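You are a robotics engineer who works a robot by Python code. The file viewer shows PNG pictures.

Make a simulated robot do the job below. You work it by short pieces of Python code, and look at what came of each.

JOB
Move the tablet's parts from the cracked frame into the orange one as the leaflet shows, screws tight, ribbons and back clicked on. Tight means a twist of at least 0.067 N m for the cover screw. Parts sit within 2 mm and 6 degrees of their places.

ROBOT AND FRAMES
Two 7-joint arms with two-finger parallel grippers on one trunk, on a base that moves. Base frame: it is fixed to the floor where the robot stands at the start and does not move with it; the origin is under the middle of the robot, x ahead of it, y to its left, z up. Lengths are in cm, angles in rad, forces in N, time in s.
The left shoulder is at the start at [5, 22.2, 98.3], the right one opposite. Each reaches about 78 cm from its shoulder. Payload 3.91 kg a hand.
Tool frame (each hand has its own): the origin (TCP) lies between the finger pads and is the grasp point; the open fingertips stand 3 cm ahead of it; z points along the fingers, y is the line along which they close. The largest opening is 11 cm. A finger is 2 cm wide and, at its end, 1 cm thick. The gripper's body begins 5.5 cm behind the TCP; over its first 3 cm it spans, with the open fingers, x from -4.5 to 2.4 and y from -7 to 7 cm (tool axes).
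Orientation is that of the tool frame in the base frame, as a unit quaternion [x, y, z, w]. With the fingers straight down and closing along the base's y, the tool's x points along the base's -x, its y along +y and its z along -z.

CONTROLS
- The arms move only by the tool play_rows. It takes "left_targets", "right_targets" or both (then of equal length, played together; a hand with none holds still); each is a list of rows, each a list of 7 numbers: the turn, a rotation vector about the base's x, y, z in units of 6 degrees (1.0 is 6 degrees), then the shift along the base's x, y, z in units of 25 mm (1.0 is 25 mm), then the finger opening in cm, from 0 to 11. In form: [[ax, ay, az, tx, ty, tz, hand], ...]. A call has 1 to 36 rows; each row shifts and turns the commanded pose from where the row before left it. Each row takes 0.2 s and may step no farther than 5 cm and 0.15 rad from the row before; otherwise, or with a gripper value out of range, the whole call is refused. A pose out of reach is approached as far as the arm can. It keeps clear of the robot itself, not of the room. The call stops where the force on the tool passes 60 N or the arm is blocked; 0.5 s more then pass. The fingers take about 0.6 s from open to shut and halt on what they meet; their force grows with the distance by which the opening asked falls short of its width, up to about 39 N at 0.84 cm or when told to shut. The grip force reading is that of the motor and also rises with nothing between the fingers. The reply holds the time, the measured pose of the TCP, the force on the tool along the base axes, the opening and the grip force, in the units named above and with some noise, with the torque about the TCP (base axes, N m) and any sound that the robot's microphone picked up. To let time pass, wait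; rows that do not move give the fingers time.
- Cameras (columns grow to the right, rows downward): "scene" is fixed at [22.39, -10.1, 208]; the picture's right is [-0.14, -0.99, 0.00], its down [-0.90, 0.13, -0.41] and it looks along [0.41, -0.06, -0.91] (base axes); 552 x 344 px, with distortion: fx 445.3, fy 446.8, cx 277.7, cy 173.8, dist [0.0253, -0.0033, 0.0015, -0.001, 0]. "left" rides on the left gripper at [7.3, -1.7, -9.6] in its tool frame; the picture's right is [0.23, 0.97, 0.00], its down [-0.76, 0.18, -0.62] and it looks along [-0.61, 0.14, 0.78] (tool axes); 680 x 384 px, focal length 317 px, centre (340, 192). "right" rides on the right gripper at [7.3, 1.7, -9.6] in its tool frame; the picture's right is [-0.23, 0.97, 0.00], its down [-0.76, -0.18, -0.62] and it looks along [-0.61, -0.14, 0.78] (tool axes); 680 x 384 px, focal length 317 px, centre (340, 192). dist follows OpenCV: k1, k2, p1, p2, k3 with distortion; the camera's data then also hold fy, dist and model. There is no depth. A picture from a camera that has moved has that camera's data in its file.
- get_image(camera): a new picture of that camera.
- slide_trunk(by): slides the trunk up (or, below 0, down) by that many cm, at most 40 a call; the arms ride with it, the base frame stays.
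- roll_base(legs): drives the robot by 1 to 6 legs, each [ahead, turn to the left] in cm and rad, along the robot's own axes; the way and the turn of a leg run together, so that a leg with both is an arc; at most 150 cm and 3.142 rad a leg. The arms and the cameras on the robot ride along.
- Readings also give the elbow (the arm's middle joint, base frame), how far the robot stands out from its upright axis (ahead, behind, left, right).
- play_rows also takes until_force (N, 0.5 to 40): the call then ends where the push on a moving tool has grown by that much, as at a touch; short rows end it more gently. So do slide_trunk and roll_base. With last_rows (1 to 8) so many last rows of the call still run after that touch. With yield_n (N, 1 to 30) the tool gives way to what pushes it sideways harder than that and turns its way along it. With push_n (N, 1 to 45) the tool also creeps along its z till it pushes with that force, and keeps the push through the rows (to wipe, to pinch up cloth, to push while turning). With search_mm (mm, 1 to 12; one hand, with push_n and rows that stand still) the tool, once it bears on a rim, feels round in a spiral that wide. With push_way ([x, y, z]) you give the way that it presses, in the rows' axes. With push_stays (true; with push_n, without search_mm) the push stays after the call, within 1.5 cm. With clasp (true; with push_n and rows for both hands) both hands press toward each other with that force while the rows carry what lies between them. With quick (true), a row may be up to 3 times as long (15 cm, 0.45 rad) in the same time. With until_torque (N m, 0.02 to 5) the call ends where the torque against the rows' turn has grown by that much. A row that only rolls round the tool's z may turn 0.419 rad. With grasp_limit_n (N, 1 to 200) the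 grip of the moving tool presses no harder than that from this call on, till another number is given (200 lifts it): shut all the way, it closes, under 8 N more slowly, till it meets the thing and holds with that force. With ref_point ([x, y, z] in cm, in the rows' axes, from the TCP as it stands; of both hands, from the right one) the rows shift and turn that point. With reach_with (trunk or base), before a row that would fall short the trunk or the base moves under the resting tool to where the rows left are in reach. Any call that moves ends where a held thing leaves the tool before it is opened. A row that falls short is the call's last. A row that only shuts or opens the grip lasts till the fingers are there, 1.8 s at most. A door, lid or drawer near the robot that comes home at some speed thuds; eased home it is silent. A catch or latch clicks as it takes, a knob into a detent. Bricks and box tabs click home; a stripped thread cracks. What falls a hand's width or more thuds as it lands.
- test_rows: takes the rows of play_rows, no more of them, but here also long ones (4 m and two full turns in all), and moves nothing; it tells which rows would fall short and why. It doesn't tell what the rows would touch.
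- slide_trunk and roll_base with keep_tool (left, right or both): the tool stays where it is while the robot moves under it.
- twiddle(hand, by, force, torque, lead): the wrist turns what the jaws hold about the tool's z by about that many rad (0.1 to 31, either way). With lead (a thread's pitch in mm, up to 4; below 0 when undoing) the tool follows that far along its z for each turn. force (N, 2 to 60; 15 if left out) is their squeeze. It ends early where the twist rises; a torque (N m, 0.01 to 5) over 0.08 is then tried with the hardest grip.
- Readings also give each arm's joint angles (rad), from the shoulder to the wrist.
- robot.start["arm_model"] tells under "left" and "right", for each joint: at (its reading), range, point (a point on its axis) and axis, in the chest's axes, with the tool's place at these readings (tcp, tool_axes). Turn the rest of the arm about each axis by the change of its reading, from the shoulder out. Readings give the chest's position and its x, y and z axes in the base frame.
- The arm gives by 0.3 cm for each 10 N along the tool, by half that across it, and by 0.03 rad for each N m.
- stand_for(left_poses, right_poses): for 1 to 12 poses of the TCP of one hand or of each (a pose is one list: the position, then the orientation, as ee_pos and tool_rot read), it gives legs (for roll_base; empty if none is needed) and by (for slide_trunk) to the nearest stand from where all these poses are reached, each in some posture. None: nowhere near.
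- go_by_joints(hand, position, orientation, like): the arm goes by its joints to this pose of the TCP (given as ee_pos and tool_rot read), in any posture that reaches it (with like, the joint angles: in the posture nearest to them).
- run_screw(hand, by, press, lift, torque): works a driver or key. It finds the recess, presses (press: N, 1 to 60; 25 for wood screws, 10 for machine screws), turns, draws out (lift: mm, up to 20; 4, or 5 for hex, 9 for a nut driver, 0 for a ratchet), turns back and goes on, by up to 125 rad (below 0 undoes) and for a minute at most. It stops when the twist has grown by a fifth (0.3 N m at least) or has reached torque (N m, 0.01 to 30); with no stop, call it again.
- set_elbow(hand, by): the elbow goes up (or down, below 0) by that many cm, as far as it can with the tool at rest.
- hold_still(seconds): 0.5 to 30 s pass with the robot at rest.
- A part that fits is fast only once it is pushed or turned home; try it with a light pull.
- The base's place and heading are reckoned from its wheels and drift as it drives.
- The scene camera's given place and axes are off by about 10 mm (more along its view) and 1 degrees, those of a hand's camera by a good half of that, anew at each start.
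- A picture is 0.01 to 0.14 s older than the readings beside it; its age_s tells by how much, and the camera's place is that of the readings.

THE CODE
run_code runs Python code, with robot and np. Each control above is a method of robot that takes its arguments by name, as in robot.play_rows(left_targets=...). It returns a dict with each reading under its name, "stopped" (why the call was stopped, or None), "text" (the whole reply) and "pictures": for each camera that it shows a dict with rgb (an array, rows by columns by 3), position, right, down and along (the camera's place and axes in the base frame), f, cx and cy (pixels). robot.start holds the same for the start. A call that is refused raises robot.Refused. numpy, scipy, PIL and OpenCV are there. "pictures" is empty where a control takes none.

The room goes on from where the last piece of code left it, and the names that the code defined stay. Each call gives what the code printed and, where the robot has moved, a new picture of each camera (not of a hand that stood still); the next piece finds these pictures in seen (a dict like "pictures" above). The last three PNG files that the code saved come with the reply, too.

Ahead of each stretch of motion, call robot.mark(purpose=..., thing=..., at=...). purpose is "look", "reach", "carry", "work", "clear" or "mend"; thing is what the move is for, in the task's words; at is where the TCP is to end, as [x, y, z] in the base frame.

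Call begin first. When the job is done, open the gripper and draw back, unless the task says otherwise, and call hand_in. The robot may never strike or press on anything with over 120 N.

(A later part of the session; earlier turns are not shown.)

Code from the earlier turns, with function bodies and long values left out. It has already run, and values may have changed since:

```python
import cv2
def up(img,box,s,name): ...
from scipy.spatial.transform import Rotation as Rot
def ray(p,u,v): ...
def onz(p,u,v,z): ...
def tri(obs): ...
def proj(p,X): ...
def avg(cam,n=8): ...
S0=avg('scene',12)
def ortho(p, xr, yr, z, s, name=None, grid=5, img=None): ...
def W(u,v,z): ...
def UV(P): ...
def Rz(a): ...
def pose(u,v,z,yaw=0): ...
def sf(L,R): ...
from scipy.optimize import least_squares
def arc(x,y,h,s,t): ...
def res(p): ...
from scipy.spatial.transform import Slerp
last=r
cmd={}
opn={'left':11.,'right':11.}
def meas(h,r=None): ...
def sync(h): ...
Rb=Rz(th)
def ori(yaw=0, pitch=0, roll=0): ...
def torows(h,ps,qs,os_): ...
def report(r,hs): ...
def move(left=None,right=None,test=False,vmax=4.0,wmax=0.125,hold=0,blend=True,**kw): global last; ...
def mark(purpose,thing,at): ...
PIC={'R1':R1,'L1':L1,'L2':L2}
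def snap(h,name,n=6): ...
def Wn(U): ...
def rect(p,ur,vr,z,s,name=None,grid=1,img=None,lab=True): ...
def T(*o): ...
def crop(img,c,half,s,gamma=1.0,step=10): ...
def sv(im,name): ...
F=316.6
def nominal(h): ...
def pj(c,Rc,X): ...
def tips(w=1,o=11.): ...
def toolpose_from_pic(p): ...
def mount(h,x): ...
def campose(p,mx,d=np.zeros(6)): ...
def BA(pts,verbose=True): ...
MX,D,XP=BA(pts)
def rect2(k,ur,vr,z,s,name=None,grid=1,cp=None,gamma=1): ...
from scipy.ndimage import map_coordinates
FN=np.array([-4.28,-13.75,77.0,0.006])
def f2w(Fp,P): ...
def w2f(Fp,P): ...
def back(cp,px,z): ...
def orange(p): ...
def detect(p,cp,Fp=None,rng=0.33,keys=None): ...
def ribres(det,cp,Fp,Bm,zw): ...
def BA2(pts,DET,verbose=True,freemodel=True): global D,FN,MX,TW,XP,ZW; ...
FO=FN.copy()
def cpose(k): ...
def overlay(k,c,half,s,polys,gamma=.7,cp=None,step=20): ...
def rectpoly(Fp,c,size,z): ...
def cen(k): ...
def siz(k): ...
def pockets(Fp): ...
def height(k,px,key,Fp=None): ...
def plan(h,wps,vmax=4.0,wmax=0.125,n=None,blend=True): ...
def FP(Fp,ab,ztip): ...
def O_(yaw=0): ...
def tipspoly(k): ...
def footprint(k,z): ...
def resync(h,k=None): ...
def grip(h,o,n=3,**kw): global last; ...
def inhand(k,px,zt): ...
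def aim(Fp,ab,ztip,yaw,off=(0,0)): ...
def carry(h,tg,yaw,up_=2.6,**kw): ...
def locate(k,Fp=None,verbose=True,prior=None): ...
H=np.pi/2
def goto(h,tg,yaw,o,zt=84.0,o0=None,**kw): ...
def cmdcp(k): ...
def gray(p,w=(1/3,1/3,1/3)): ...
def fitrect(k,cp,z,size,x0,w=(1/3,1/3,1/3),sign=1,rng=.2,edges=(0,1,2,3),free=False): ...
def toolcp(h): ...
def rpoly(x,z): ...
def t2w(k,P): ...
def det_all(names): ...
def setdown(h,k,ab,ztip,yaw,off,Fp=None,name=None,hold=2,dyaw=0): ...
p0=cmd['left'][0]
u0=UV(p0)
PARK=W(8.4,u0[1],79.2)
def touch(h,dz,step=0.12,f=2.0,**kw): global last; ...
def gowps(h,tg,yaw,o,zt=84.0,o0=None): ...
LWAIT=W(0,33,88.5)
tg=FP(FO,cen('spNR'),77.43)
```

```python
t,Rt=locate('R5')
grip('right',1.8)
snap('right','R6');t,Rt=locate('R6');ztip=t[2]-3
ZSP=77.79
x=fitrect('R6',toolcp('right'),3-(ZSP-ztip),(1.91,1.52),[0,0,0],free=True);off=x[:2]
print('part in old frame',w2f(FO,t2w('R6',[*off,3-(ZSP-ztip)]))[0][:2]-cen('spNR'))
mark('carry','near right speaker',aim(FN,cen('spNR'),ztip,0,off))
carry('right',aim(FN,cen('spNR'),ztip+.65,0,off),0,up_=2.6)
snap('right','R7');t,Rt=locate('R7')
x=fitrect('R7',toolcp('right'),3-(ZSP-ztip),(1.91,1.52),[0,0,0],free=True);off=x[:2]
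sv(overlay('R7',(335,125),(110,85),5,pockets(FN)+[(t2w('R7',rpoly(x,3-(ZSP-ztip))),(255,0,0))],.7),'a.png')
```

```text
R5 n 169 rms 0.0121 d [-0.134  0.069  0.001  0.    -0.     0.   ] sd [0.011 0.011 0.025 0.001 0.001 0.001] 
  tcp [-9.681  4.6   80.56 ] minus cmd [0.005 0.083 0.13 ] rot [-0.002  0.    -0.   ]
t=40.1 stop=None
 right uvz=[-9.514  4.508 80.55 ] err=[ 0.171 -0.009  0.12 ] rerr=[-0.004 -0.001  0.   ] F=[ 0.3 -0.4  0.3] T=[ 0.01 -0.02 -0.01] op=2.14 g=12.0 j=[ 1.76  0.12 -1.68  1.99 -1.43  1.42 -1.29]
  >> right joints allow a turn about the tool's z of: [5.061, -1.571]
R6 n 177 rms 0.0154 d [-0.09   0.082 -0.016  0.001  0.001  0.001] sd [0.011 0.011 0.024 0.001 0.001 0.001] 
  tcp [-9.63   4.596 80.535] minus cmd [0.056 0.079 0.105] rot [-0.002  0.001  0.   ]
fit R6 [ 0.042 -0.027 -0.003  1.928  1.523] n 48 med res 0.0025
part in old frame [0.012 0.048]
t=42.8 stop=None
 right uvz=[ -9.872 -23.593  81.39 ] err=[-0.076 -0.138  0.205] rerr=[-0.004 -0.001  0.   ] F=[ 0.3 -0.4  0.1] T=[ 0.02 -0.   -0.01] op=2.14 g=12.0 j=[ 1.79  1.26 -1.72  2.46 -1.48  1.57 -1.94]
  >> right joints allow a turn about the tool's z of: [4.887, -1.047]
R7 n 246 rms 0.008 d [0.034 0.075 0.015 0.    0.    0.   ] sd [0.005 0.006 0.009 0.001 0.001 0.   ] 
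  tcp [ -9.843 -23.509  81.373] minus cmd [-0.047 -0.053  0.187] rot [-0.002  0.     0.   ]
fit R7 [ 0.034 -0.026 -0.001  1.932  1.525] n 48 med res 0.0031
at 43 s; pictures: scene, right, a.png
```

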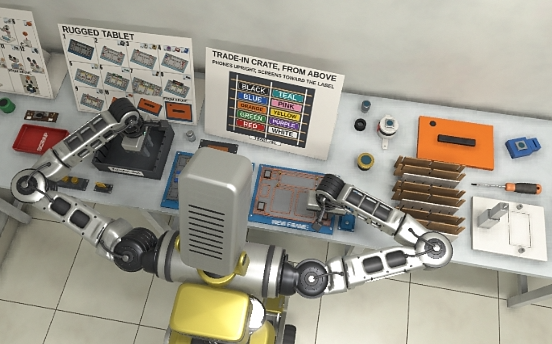

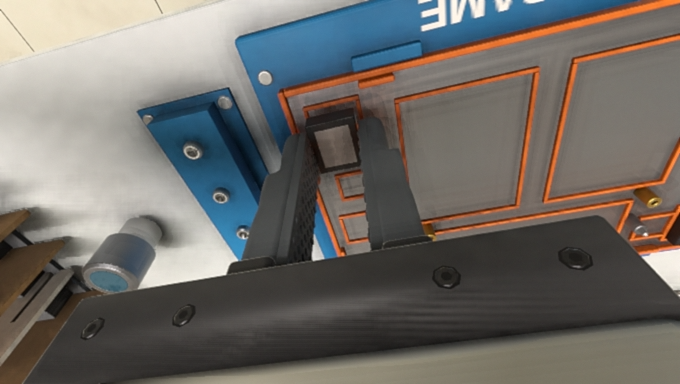

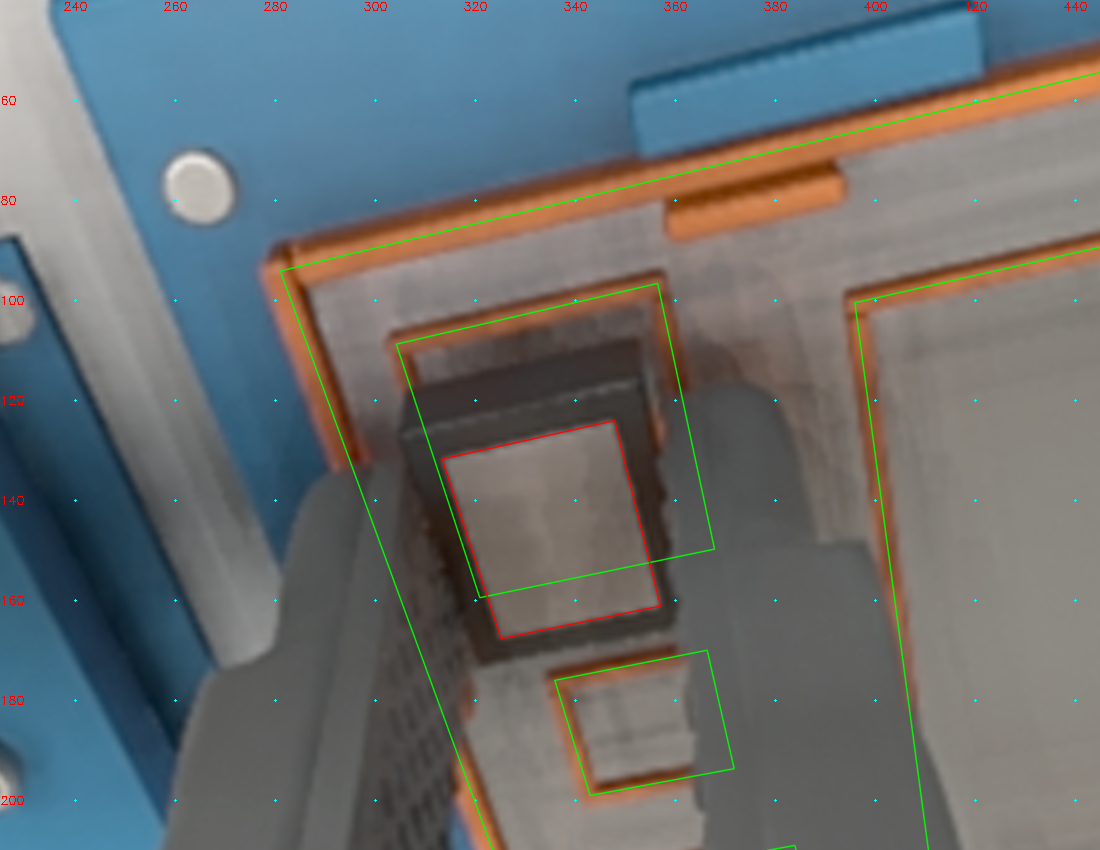

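```python
setdown('right','R7',cen('spNR'),ztip-.06,0,off,name='R8')
sv(overlay('R8',(335,135),(80,60),6,pockets(FN),.7),'a.png')
```

```text
t=44.1 stop=None
 right uvz=[ -9.777 -23.363  80.49 ] err=[0.026 0.093 0.015] rerr=[-0.006 -0.003  0.   ] F=[-0.5 -2.6  5.7] T=[-0.03  0.04  0.02] op=2.14 g=12.2 j=[ 1.77  1.25 -1.73  2.46 -1.51  1.55 -1.94]
  >> right joints allow a turn about the tool's z of: [4.887, -1.047]
R8 n 209 rms 0.0097 d [-0.002 -0.061  0.005 -0.     0.     0.   ] sd [0.005 0.006 0.008 0.001 0.001 0.   ] 
  tcp [ -9.755 -23.395  80.49 ] minus cmd [0.048 0.061 0.015] rot [-0.005 -0.002 -0.001]
held point minus place [0.052 0.046] tip z 77.49
at 44 s; pictures: scene, right, a.png
```

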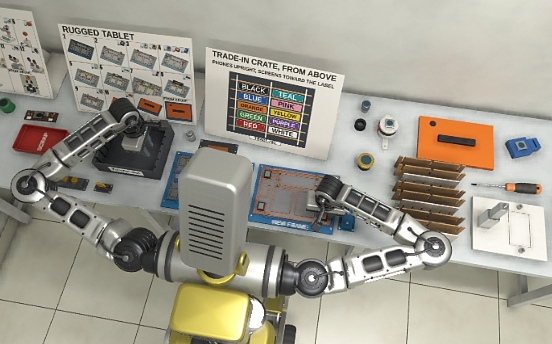

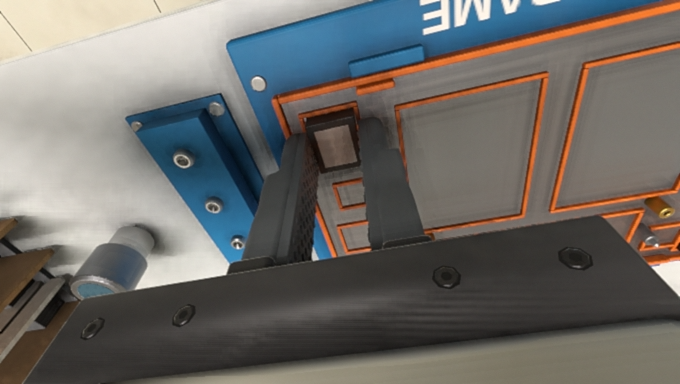

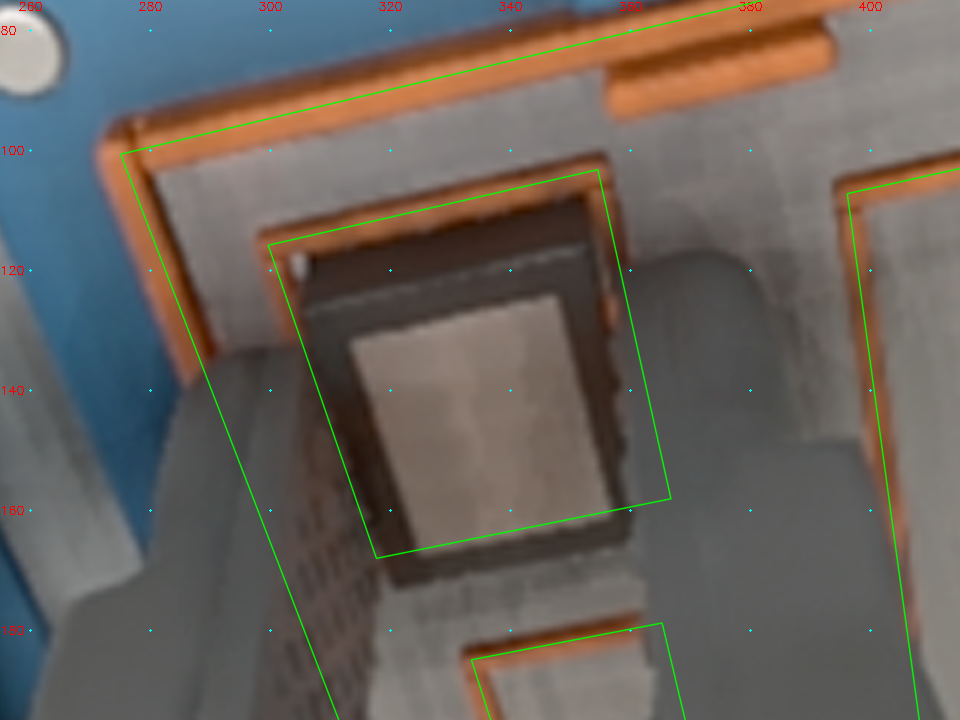

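```python
def resyncF(h,k):
    t,Rt=tipspoly(k);Fb=Rb.inv().apply(last[h+'_wrist_force']);cmd[h]=(W(*(t-Fb*[.015,.015,.03])),cmd[h][1])
resyncF('right','R8')
mark('clear','near right speaker',cmd['right'][0]+[0,0,1.3])
grip('right',2.8,2)
tg=FP(FO,cen('spFR'),77.42)
mark('reach','far right speaker',tg)
move(right=gowps('right',tg,-H,3.4,zt=83.5),hold=1)
snap('right','R9');locate('R9')
sv(overlay('R9',(335,125),(130,100),5,pockets(FO)+footprint('R9',77.4),.6),'a.png')
```

```text
t=45.3 stop=None
 right uvz=[ -9.771 -23.383  80.5  ] err=[-0.024 -0.026  0.181] rerr=[-0.004 -0.001  0.   ] F=[-0.3  0.   0. ] T=[-0.    0.01  0.01] op=2.84 g=0.0 j=[ 1.77  1.26 -1.73  2.46 -1.51  1.55 -1.94]
  >> right joints allow a turn about the tool's z of: [4.887, -1.047]
t=49.4 stop=None
 right uvz=[ 1.209  4.446 80.51 ] err=[-0.104 -0.003  0.09 ] rerr=[-0.004  0.001 -0.005] F=[-0.2 -0.5  2.4] T=[-0.01 -0.01  0.  ] op=3.42 g=0.0 j=[ 1.77  0.13 -1.75  1.62 -1.38  1.42 -0.1 ]
  >> right joints allow a turn about the tool's z of: [3.665, -2.793]
few ribs 0
R9 n 0 rms None d [0. 0. 0. 0. 0. 0.] sd None 
  tcp [ 1.158  4.431 80.527] minus cmd [-0.155 -0.017  0.107] rot [-0.004  0.001 -0.005]
at 49 s; pictures: scene, right, a.png
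```

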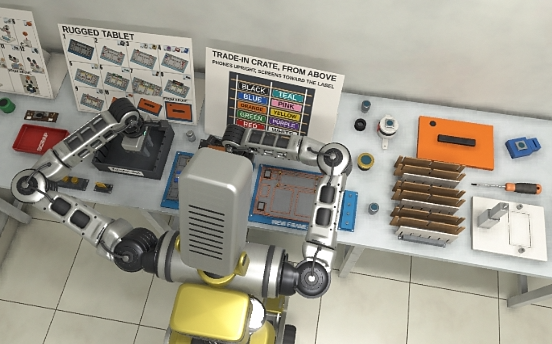

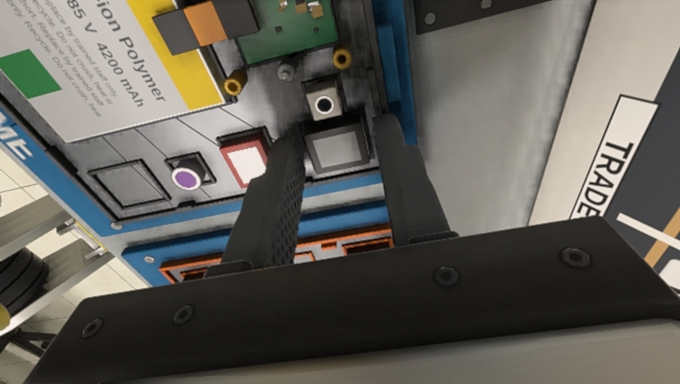

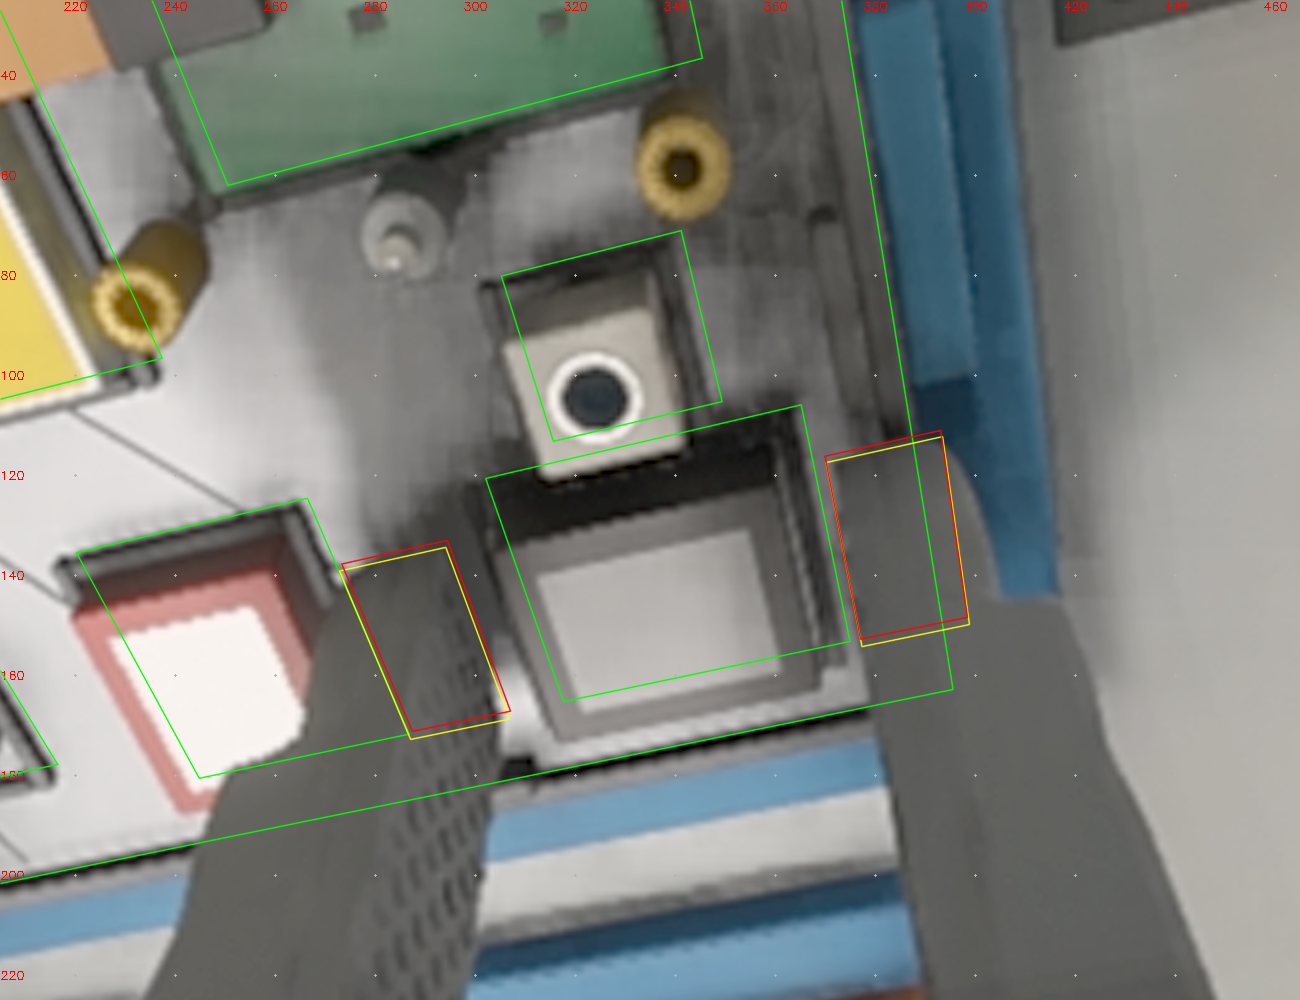

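```python
print(w2f(FN,back(cpose('L10'),[(327.5,44.5),(434,70.5),(382.3,57.3)],77.85)))
print(w2f(FN,back(cpose('R3'),[(312.3,174.3),(325.7,213.3),(465.6,188.7)],77.85)))
def locpts(k,obs,verbose=True):
    p=PIC[k];h=p['hand'];t0,R0_=toolpose_from_pic(p);c,Rc=mount(h,MX[h])
    X=np.array([o[0] for o in obs]);px=np.array([o[1] for o in obs],float)
    def cpd(d): Rt=Rot.from_rotvec(d[3:])*R0_;return t0+d[:3]+Rt.apply(c),Rt*Rc
    s=least_squares(lambda x:np.r_[(pj(*cpd(x),X)-px).ravel()/.35,x[:3]/.08,x[3:]/.002],np.zeros(6));D[k]=s.x
    t,Rt=tipspoly(k)
    if verbose: print(k,'res px',(s.fun[:2*len(X)]*.35).round(1),'d',s.x,'\n  tcp',t,'minus cmd',t-UV(p['cmd'][0]))
    return t,Rt
def FX(Fp,a,b,z): return f2w(Fp,[a,b,z-Fp[2]])[0]
locpts('R9',[(FX(FO,6.55,-6,77.85),(341.3,58.7)),(FX(FO,2.25,-6,77.85),(232.2,86.3)),(XP['white'],(323.9,104.8)),(XP['purple'],(186.5,178.5))])
grip('right',2.2)
snap('right','R10');ztip=tipspoly('R9')[0][2]-3
x=fitrect('R10',toolcp('right'),3-(ZSP-ztip),(1.52,1.92),[0,0,0],free=True);off=x[:2]
mark('carry','far right speaker',aim(FN,cen('spFR'),ztip,-H,off))
carry('right',aim(FN,cen('spFR'),ztip+.6,-H,off),-H,up_=2.8,hold=1)
snap('right','R11');t,Rt=locate('R11')
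x=fitrect('R11',toolcp('right'),3-(ZSP-ztip),(1.52,1.92),[0,0,0],free=True);off=x[:2]
sv(overlay('R11',(335,110),(110,85),5,pockets(FN)+[(t2w('R11',rpoly(x,3-(ZSP-ztip))),(255,0,0))],.7),'a.png')
```

```text
[[6.577 6.021 0.845]
 [2.28  6.014 0.845]
 [4.425 5.997 0.845]]
[[ 2.212 -5.966  0.845]
 [ 6.559 -5.991  0.845]
 [ 6.566  6.033  0.845]]
R9 res px [-1.1 -0.1  0.5 -0.3  0.9 -0.2 -0.3  0.7] d [ 0.154  0.135 -0.021 -0.001  0.002  0.002] 
  tcp [ 1.312  4.567 80.507] minus cmd [-0.001  0.118  0.087]
t=50.4 stop=None
 right uvz=[ 1.187  4.449 80.5  ] err=[-0.126  0.001  0.08 ] rerr=[-0.002 -0.003 -0.008] F=[-0.2 -1.6  2.7] T=[ 0.01 -0.06  0.01] op=2.53 g=15.0 j=[ 1.77  0.13 -1.75  1.63 -1.38  1.41 -0.09]
  >> right joints allow a turn about the tool's z of: [3.665, -2.793]
fit R10 [-0.129 -0.037 -0.008  1.497  1.908] n 48 med res 0.0026
t=53.2 stop=None
 right uvz=[  1.16  -23.473  81.06 ] err=[-0.039 -0.05  -0.047] rerr=[-0.004 -0.002 -0.006] F=[ 0.2  0.4 -1. ] T=[ 0.03 -0.02 -0.02] op=2.53 g=14.9 j=[ 1.83  1.03 -1.82  2.03 -1.47  1.49 -0.58]
  >> right joints allow a turn about the tool's z of: [3.491, -2.443]
R11 n 159 rms 0.012 d [ 0.086  0.079 -0.044  0.001  0.001  0.003] sd [0.004 0.008 0.013 0.001 0.001 0.001] 
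  tcp [  1.203 -23.356  81.018] minus cmd [ 0.004  0.066 -0.089] rot [-0.003 -0.001 -0.004]
fit R11 [-0.117 -0.035 -0.001  1.526  1.918] n 48 med res 0.0038
at 53 s; pictures: scene, right, a.png
```

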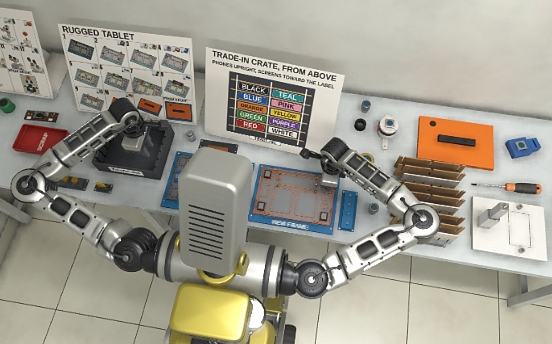

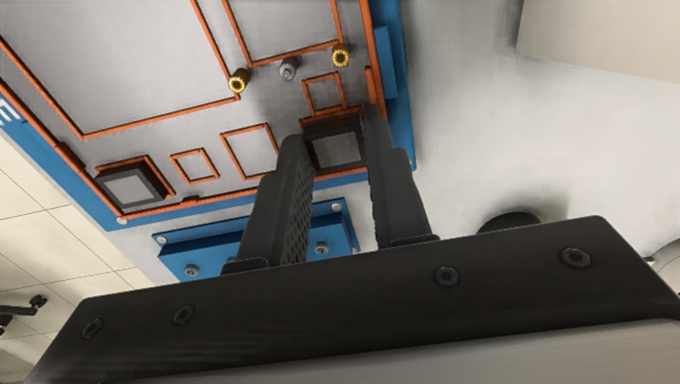

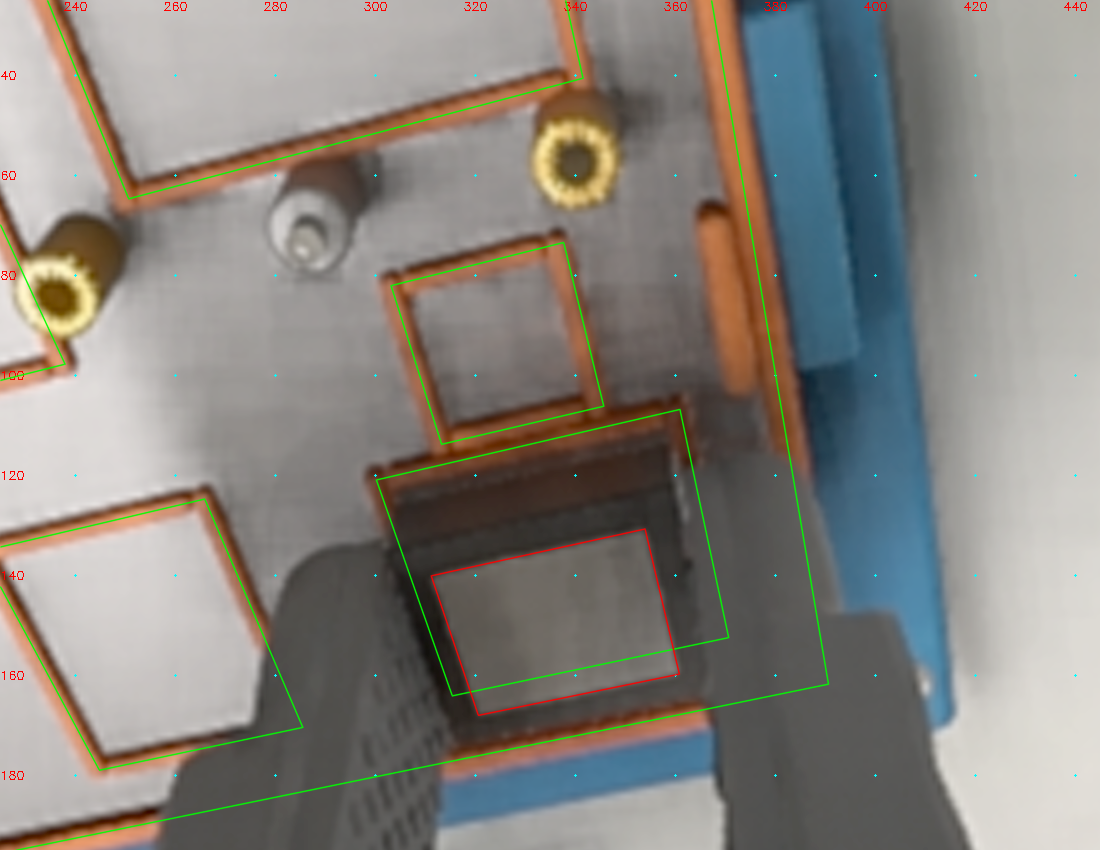

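```python
setdown('right','R11',cen('spFR'),ztip-.06,-H,off,name='R12')
sv(overlay('R12',(335,125),(80,60),6,pockets(FN),.7),'a.png')
print(w2f(FN,back(cpose('R11'),[(340,57.2),(236.6,84.7),(286.7,71.3)],77.85)))
```

```text
t=54.3 stop=None
 right uvz=[  1.177 -23.426  80.56 ] err=[-0.019  0.008  0.113] rerr=[ 0.006 -0.002  0.005] F=[-0.4 -0.7  2.5] T=[-0.04 -0.02  0.01] op=2.53 g=14.9 j=[ 1.82  1.03 -1.82  2.03 -1.47  1.48 -0.59]
  >> right joints allow a turn about the tool's z of: [3.491, -2.269]
R12 n 159 rms 0.0125 d [ 0.077 -0.005 -0.027  0.     0.     0.001] sd [0.004 0.007 0.012 0.001 0.001 0.001] 
  tcp [  1.224 -23.432  80.519] minus cmd [0.027 0.002 0.073] rot [ 0.006 -0.002  0.004]
held point minus place [0.034 0.02 ] tip z 77.519
[[ 6.578 -6.015  0.845]
 [ 2.272 -6.047  0.845]
 [ 4.414 -6.028  0.845]]
at 54 s; pictures: scene, right, a.png
```

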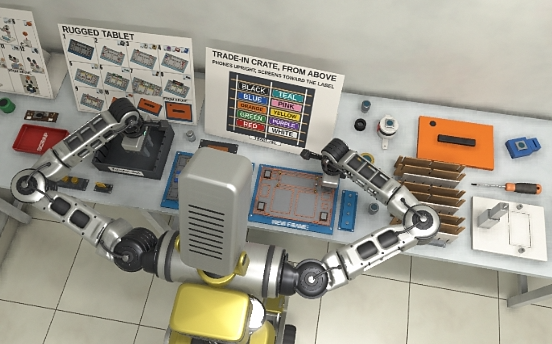

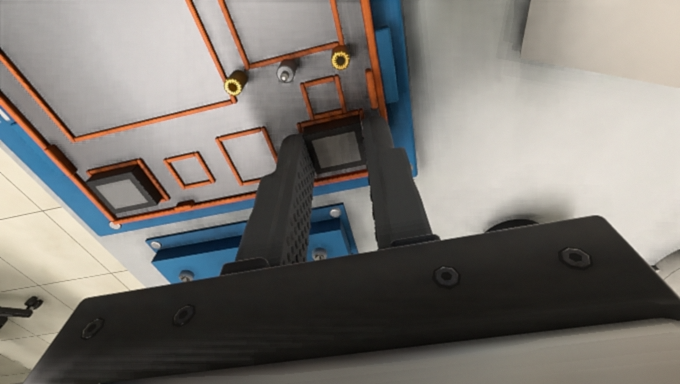

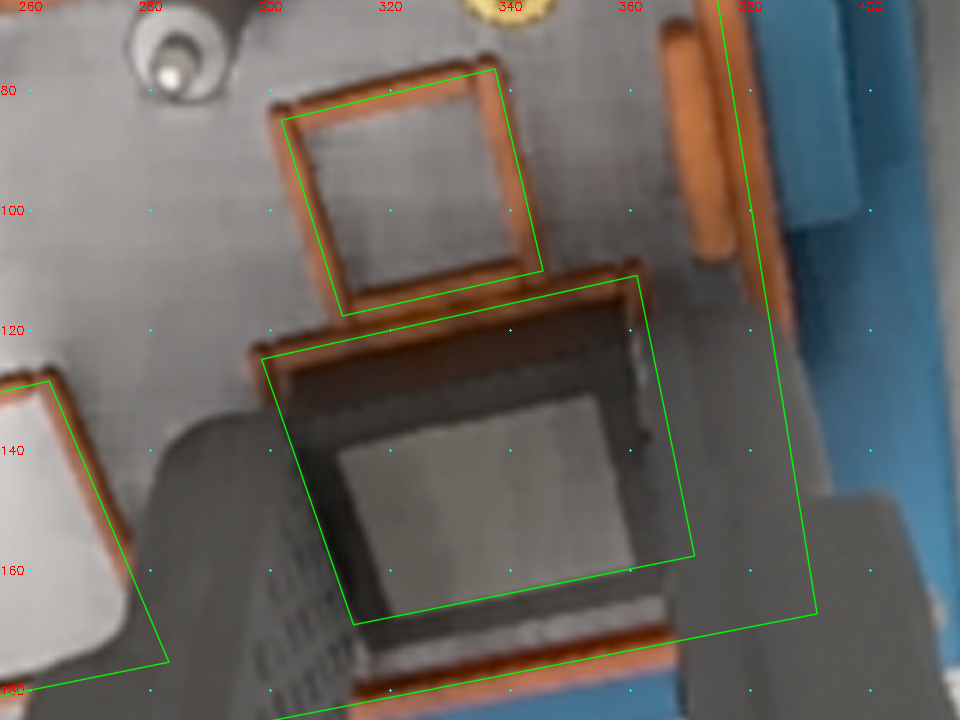

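```python
def resync(h,k=None):
    if k is None: sync(h)
    else:
        t,Rt=tipspoly(k);cmd[h]=(W(*t),cmd[h][1])
print('hook',w2f(FN,back(cpose('R12'),[(365.5,72),(371,108),(373,70)],77.35)))
mark('clear','far right speaker',cmd['right'][0]+[0,0,1.3])
grip('right',3.2,2)
tg=FP(FO,(5.5,-7.52),78.6)
mark('reach','white camera',FP(FO,(5.5,-7.52),77.48))
move(right=gowps('right',tg,-H,2.0,zt=83.5),hold=1)
snap('right','R13')
def blob(k,px,r=6,dark=True,w=(1/3,1/3,1/3)):
    """centre of a round dark (or bright) spot near px"""
    G=gray(PIC[k],w);G=-G if dark else G;c=np.array(px,float)
    for it in range(5):
        ang=np.linspace(0,2*np.pi,24,endpoint=False);rs=np.linspace(r*.35,r*1.7,30);E=[]
        for a in ang:
            pr=map_coordinates(G,[c[1]+rs*np.sin(a),c[0]+rs*np.cos(a)],order=1);g=-np.gradient(cv2.GaussianBlur(pr[:,None],(1,7),1.5)[:,0]);i=np.argmax(g);E.append(c+rs[i]*np.array([np.cos(a),np.sin(a)]))
        E=np.array(E);c=np.median((E[:12]+E[12:])/2,0)*.5+E.mean(0)*.5
    return c
BOSS=[(6.57,-6.01),(2.26,-6.01),(6.57,6.01),(2.26,6.01)]
def locboss(k,Fp,which,extra=[]):
    obs=[]
    for i in which:
        X=FX(Fp,*BOSS[i],77.85);cp=cpose(k);px=pj(*cp,X)[0];r_=.135*F/np.linalg.norm(X-cp[0])*1.1
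        if 8<px[0]<672 and 8<px[1]<376: obs.append((X,blob(k,px,r_)))
    print([o[1] for o in obs]);return locpts(k,obs+extra)
pw=blob('R13',pj(*cpose('R13'),XP['white'])[0],6)
locboss('R13',FO,[0,1],[(XP['white'],pw)])
sv(overlay('R13',(315,95),(110,85),5,pockets(FO)+footprint('R13',77.85),.7),'a.png')
```

```text
hook [[ 7.424 -6.842  0.345]
 [ 7.381 -8.379  0.345]
 [ 7.726 -6.835  0.345]]
t=55.1 stop=None
 right uvz=[  1.04 -23.49  80.56] err=[-0.156 -0.056  0.113] rerr=[ 0.006 -0.002  0.005] F=[ 0.3 -0.3 -0.5] T=[-0.01  0.02  0.  ] op=3.20 g=0.1 j=[ 1.81  1.03 -1.82  2.03 -1.48  1.48 -0.59]
  >> right joints allow a turn about the tool's z of: [3.491, -2.269]
t=57.8 stop=None
 right uvz=[ 1.309  6.639 81.71 ] err=[-0.018 -0.094  0.11 ] rerr=[ 0.006 -0.002  0.005] F=[-0.4 -0.7  3.6] T=[-0.01  0.02 -0.02] op=2.49 g=23.5 j=[ 1.78  0.06 -1.72  1.55 -1.36  1.44 -0.11]
  >> right joints allow a turn about the tool's z of: [3.665, -2.793]
[array([351.63 , 100.948]), array([259.425, 121.736])]
R13 res px [ 0.1 -0.7  0.4 -0.3 -0.4  1. ] d [ 0.076  0.069 -0.036 -0.    -0.    -0.001] 
  tcp [ 1.335  6.684 81.67 ] minus cmd [ 0.008 -0.049  0.07 ]
at 58 s; pictures: scene, right, a.png
```

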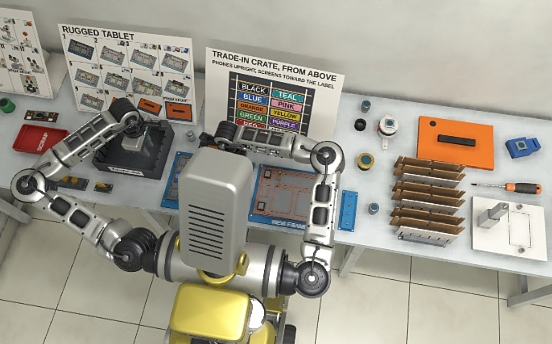

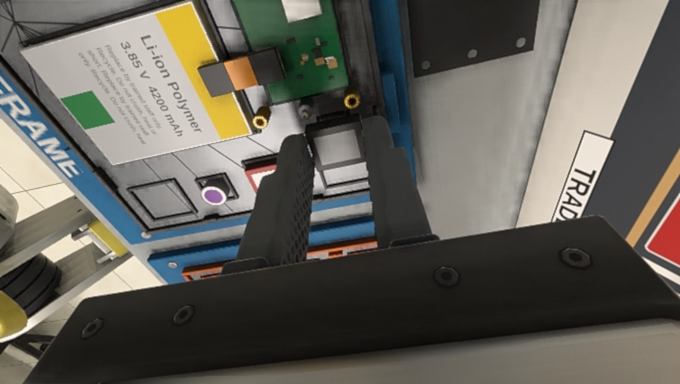

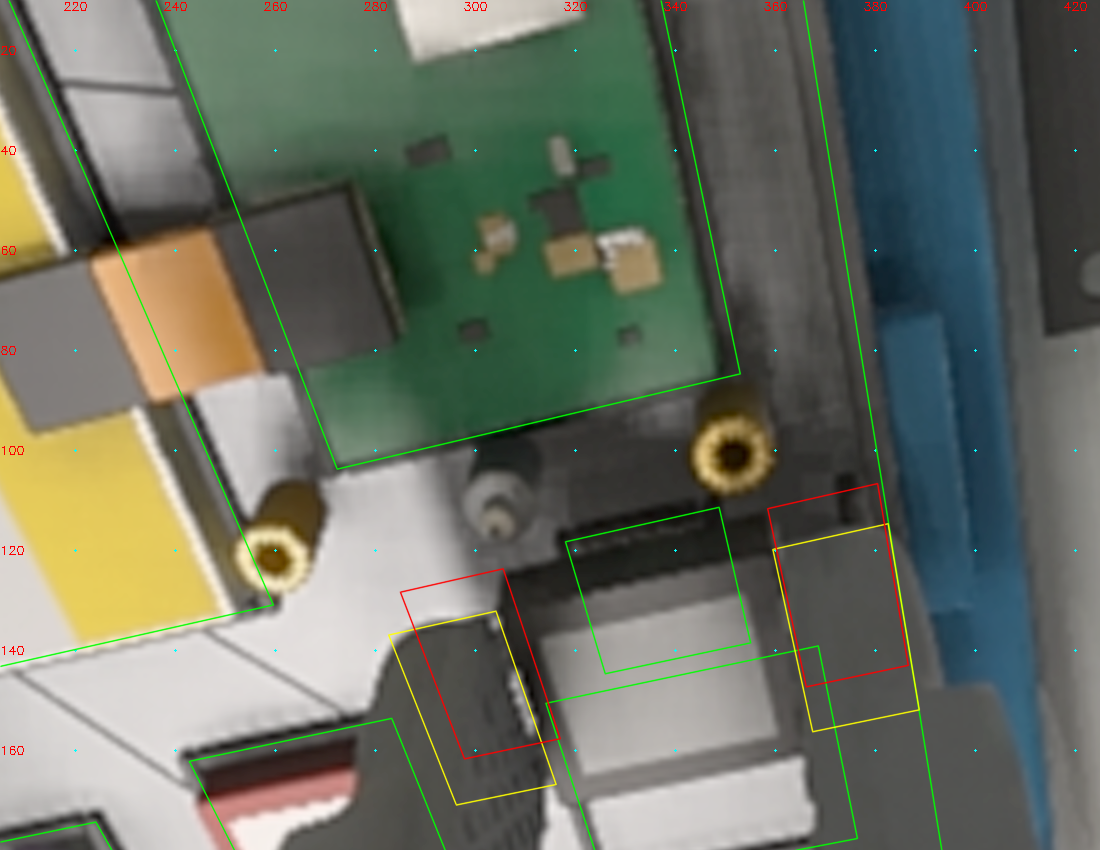

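```python
for z in(2.7,2.9,3.1): fitrect('R13',toolcp('right'),z,(1.52,1.92),[0.1,0,0],free=True,rng=.25)
sv(np.hstack([crop(PIC['R11']['rgb'],(335,145),(45,40),8,.5),crop(PIC['R13']['rgb'],(335,145),(45,40),8,.5)]),'a.png')
```

```text
fit R13 [ 0.012  0.027 -0.002  1.461  1.835] n 48 med res 0.002
fit R13 [-0.104 -0.001 -0.002  1.485  1.865] n 48 med res 0.002
fit R13 [ 0.105 -0.031 -0.008  1.521  1.892] n 36 med res 0.0029
at 58 s; pictures: a.png
```

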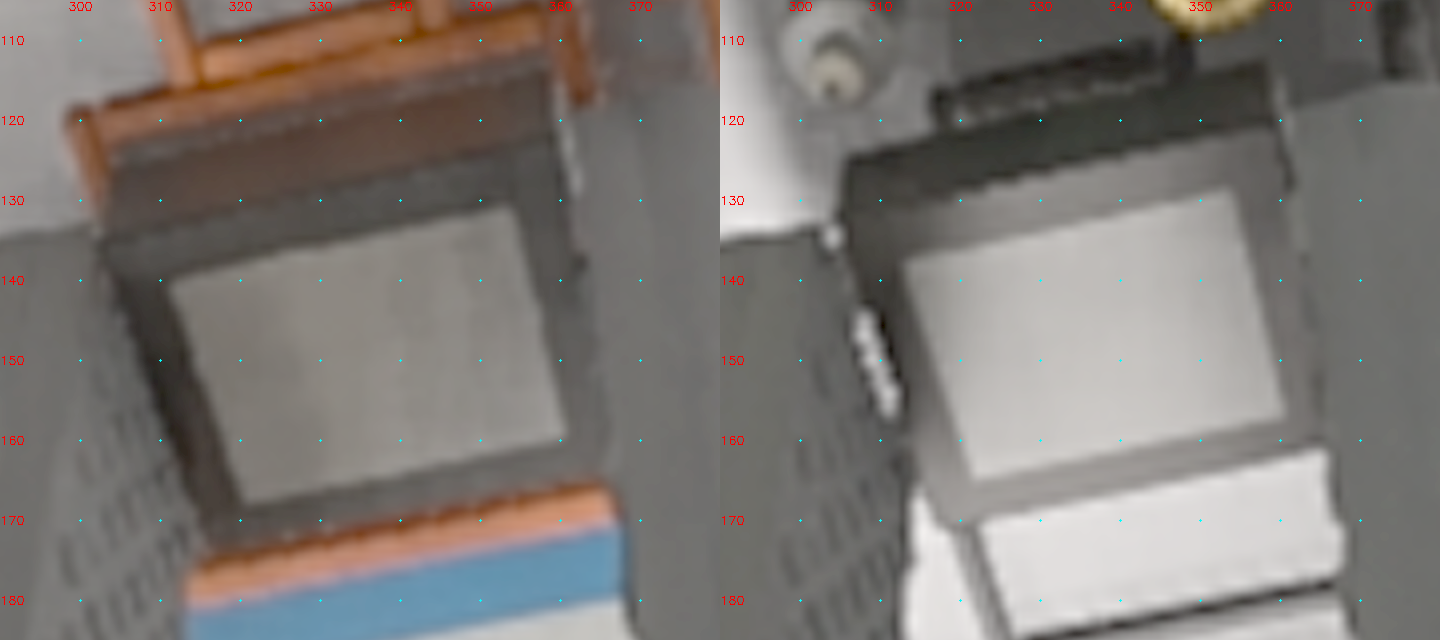

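```python
def gowps(h,tg,yaw,o,zt=84.0):
    p0=cmd[h][0];d=tg-p0;d[2]=0;L=np.linalg.norm(d);e=d/L;Z=np.array([0,0,1.]);m=min(2.5,L/3)
    w=[];up_=p0[2]<zt-1.5
    if up_:   # the fingers keep their opening till the tips are well clear
        a=p0+Z*1.3;b=p0+e*m;b[2]=max(zt,a[2]);w+=[(a,None,None,1.4),(b,None,None,2.6)]
    if tg[2]<zt-.5:
        c=tg-e*m;c[2]=zt
        if up_:
            q=Slerp([0,1],Rot.concatenate([cmd[h][1],O_(yaw)]))(.4);w+=[(b+(c-b)*.4,q,None,4.2)]
        w+=[(c,O_(yaw),o,4.2)]
        if tg[2]<zt-2.5: w+=[(tg+Z*1.0,None,o,2.2),(tg,None,o,1.0)]
        else: w+=[(tg,None,o,1.8)]
    else: w+=[(tg,O_(yaw),o,4.2)]
    return w
off=np.array([-.17,-.03]);ztip=77.8
mark('mend','far right speaker',aim(FN,cen('spFR'),ztip,-H,off))
carry('right',aim(FN,cen('spFR'),ztip+.6,-H,off),-H,up_=2.0,hold=1)
snap('right','R14');t,Rt=locate('R14')
x=fitrect('R14',toolcp('right'),3.02,(1.52,1.92),[-.17,0,0],free=True)
sv(np.hstack([crop(PIC['R11']['rgb'],(335,145),(45,40),8,.5),crop(PIC['R14']['rgb'],(335,145),(45,40),8,.5)]),'a.png')
```

```text
t=60.7 stop=None
 right uvz=[  1.179 -23.53   81.55 ] err=[-0.013 -0.149  0.15 ] rerr=[ 0.004 -0.001  0.005] F=[ 0.2  1.1 -1. ] T=[0.02 0.02 0.03] op=2.49 g=22.9 j=[ 1.83  1.04 -1.81  2.03 -1.46  1.49 -0.59]
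  >> right joints allow a turn about the tool's z of: [3.491, -2.269]
R14 n 166 rms 0.0164 d [ 0.067  0.092 -0.079  0.001  0.002  0.   ] sd [0.005 0.008 0.014 0.001 0.001 0.001] 
  tcp [  1.21  -23.457  81.41 ] minus cmd [ 0.018 -0.076  0.01 ] rot [0.005 0.001 0.006]
fit R14 [-0.171 -0.019 -0.001  1.527  1.899] n 48 med res 0.0027
at 61 s; pictures: scene, right, a.png
```

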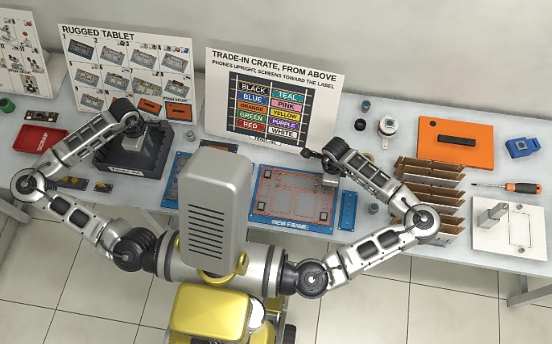

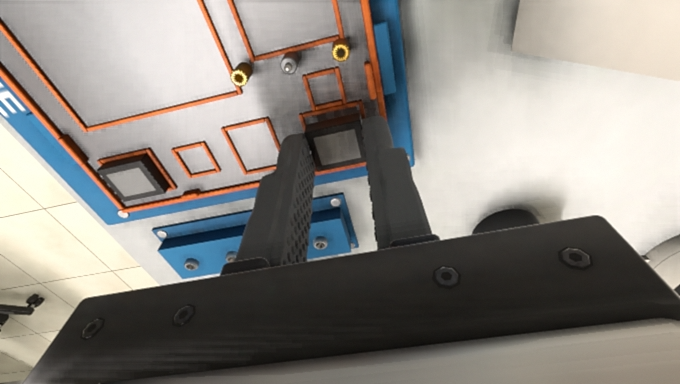

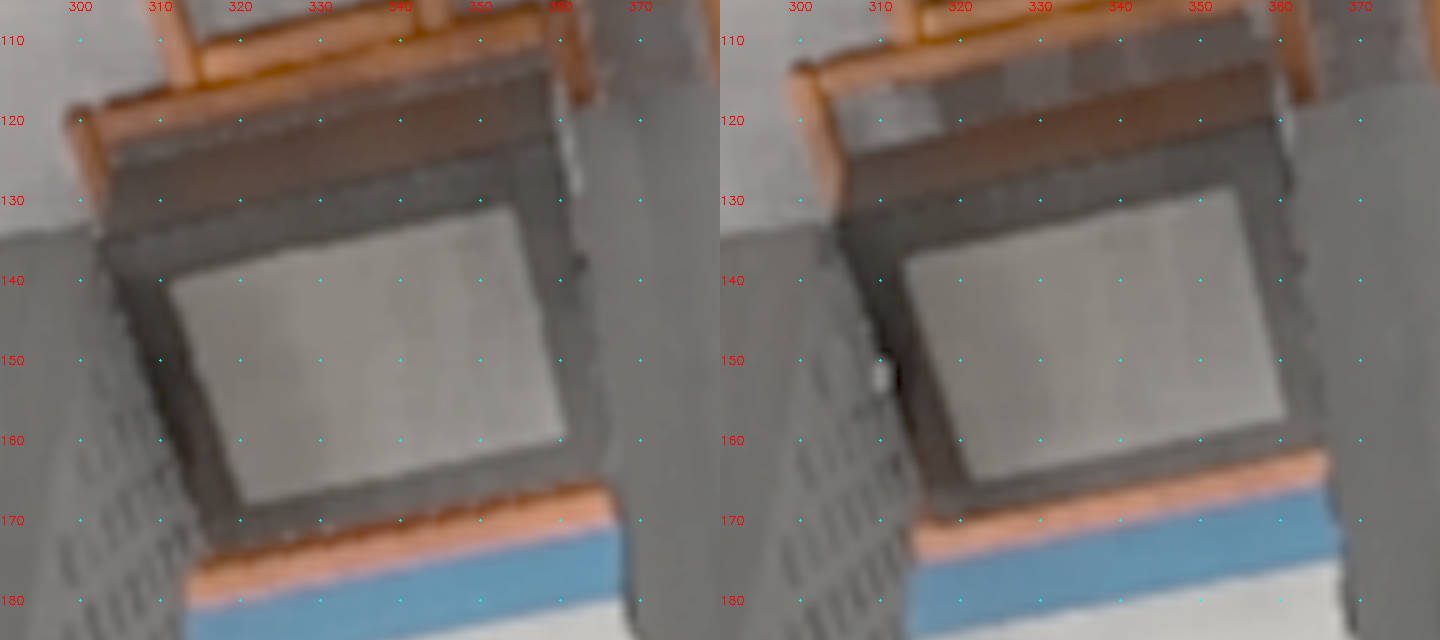

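```python
off=np.array([-.185,-.025])
setdown('right','R14',cen('spFR'),77.76,-H,off,name='R15')
x=fitrect('R15',toolcp('right'),3.04,(1.52,1.92),[-.17,0,0],free=True)
sv(np.hstack([crop(PIC['R12']['rgb'],(335,140),(45,40),8,.5),crop(PIC['R15']['rgb'],(335,140),(45,40),8,.5)]),'a.png')
```

```text
t=61.7 stop=None
 right uvz=[  1.141 -23.479  80.9  ] err=[-0.046 -0.113  0.14 ] rerr=[ 0.003 -0.002  0.005] F=[ 0.1 -1.   1.8] T=[-0.05  0.02 -0.02] op=2.49 g=23.0 j=[ 1.82  1.03 -1.82  2.03 -1.47  1.48 -0.59]
  >> right joints allow a turn about the tool's z of: [3.491, -2.443]
R15 n 160 rms 0.0108 d [ 0.064  0.114 -0.049  0.001  0.001  0.001] sd [0.004 0.008 0.012 0.001 0.001 0.001] 
  tcp [  1.179 -23.323  80.831] minus cmd [-0.009  0.043  0.071] rot [ 0.005 -0.002  0.005]
held point minus place [-0.002  0.057] tip z 77.831
fit R15 [-0.187 -0.022  0.     1.53   1.903] n 48 med res 0.0019
at 62 s; pictures: scene, right, a.png
```

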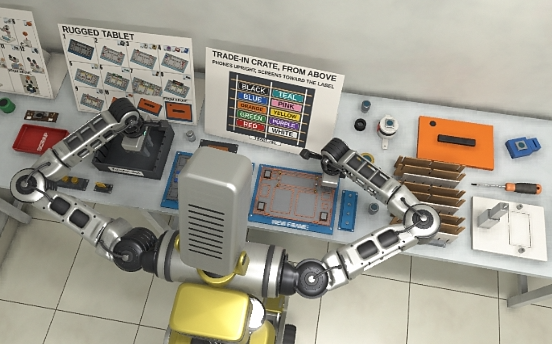

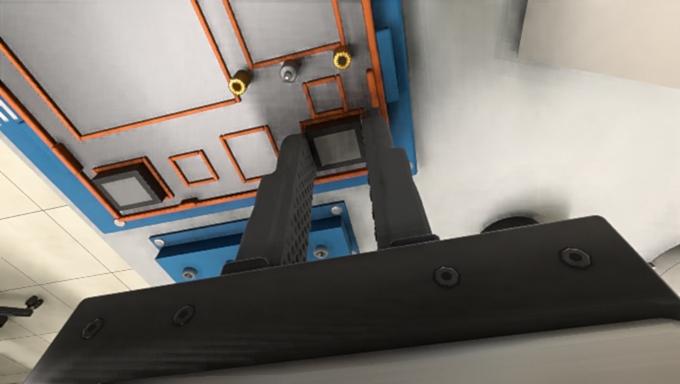

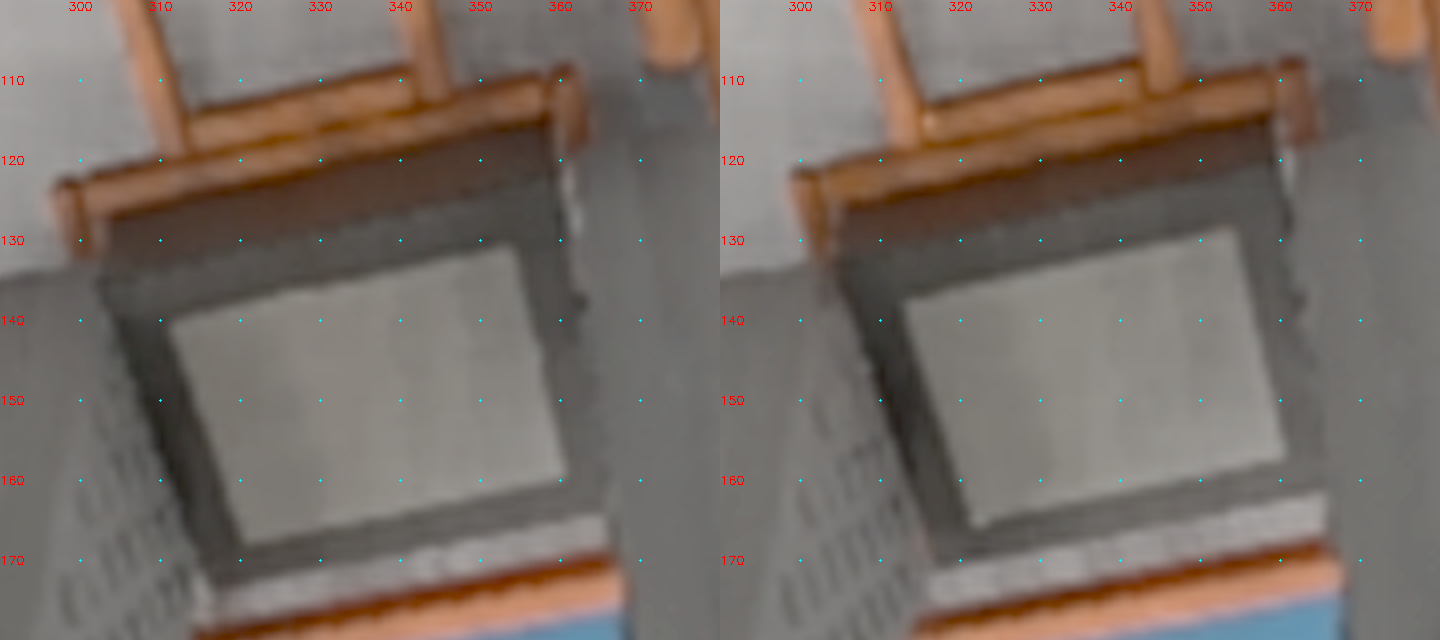

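```python
mark('clear','far right speaker',cmd['right'][0]+[0,0,1.3])
grip('right',3.2,2)
snap('right','R16');locate('R16')
x=fitrect('R16',toolcp('right'),3.04,(1.52,1.92),[-.17,0,0],free=True)
tg=FP(FO,(5.5,-7.52),78.7)
mark('reach','white camera',FP(FO,(5.5,-7.52),77.5))
move(right=gowps('right',tg,-H,2.0,zt=83.5),hold=1)
snap('right','R17')
pw=blob('R17',pj(*cpose('R17'),XP['white'])[0],6)
locboss('R17',FO,[0,1]);print('white now',w2f(FO,back(cpose('R17'),pw,77.816)))
sv(overlay('R17',(325,115),(90,65),6,pockets(FO)+footprint('R17',77.85),.7),'a.png')
```

```text
t=62.5 stop=None
 right uvz=[  1.135 -23.46   80.89 ] err=[-0.052 -0.094  0.13 ] rerr=[ 0.003 -0.002  0.005] F=[-0.6  1.4  1.4] T=[0.   0.03 0.02] op=3.19 g=0.0 j=[ 1.82  1.03 -1.82  2.04 -1.47  1.48 -0.58]
  >> right joints allow a turn about the tool's z of: [3.491, -2.443]
R16 n 162 rms 0.0111 d [ 0.069  0.12  -0.036  0.001  0.     0.001] sd [0.004 0.008 0.012 0.001 0.001 0.001] 
  tcp [  1.178 -23.298  80.837] minus cmd [-0.009  0.068  0.077] rot [ 0.005 -0.002  0.005]
fit R16 [-0.207 -0.02   0.008  1.511  1.901] n 48 med res 0.0017
t=65.2 stop=None
 right uvz=[ 1.201  6.815 81.68 ] err=[-0.126  0.081 -0.02 ] rerr=[ 0.002 -0.001  0.004] F=[-0.1  0.5  0.5] T=[ 0.03 -0.    0.  ] op=1.98 g=0.1 j=[ 1.78  0.06 -1.72  1.55 -1.36  1.44 -0.1 ]
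  >> right joints allow a turn about the tool's z of: [3.665, -2.793]
[array([355.648, 105.131]), array([264.254, 125.811])]
R17 res px [ 0.1 -0.1 -0.  -0. ] d [ 0.069  0.114 -0.038  0.    -0.    -0.   ] 
  tcp [ 1.208  6.93  81.628] minus cmd [-0.119  0.197 -0.072]
white now [[ 5.497 -7.538  0.811]]
at 65 s; pictures: scene, right, a.png
```

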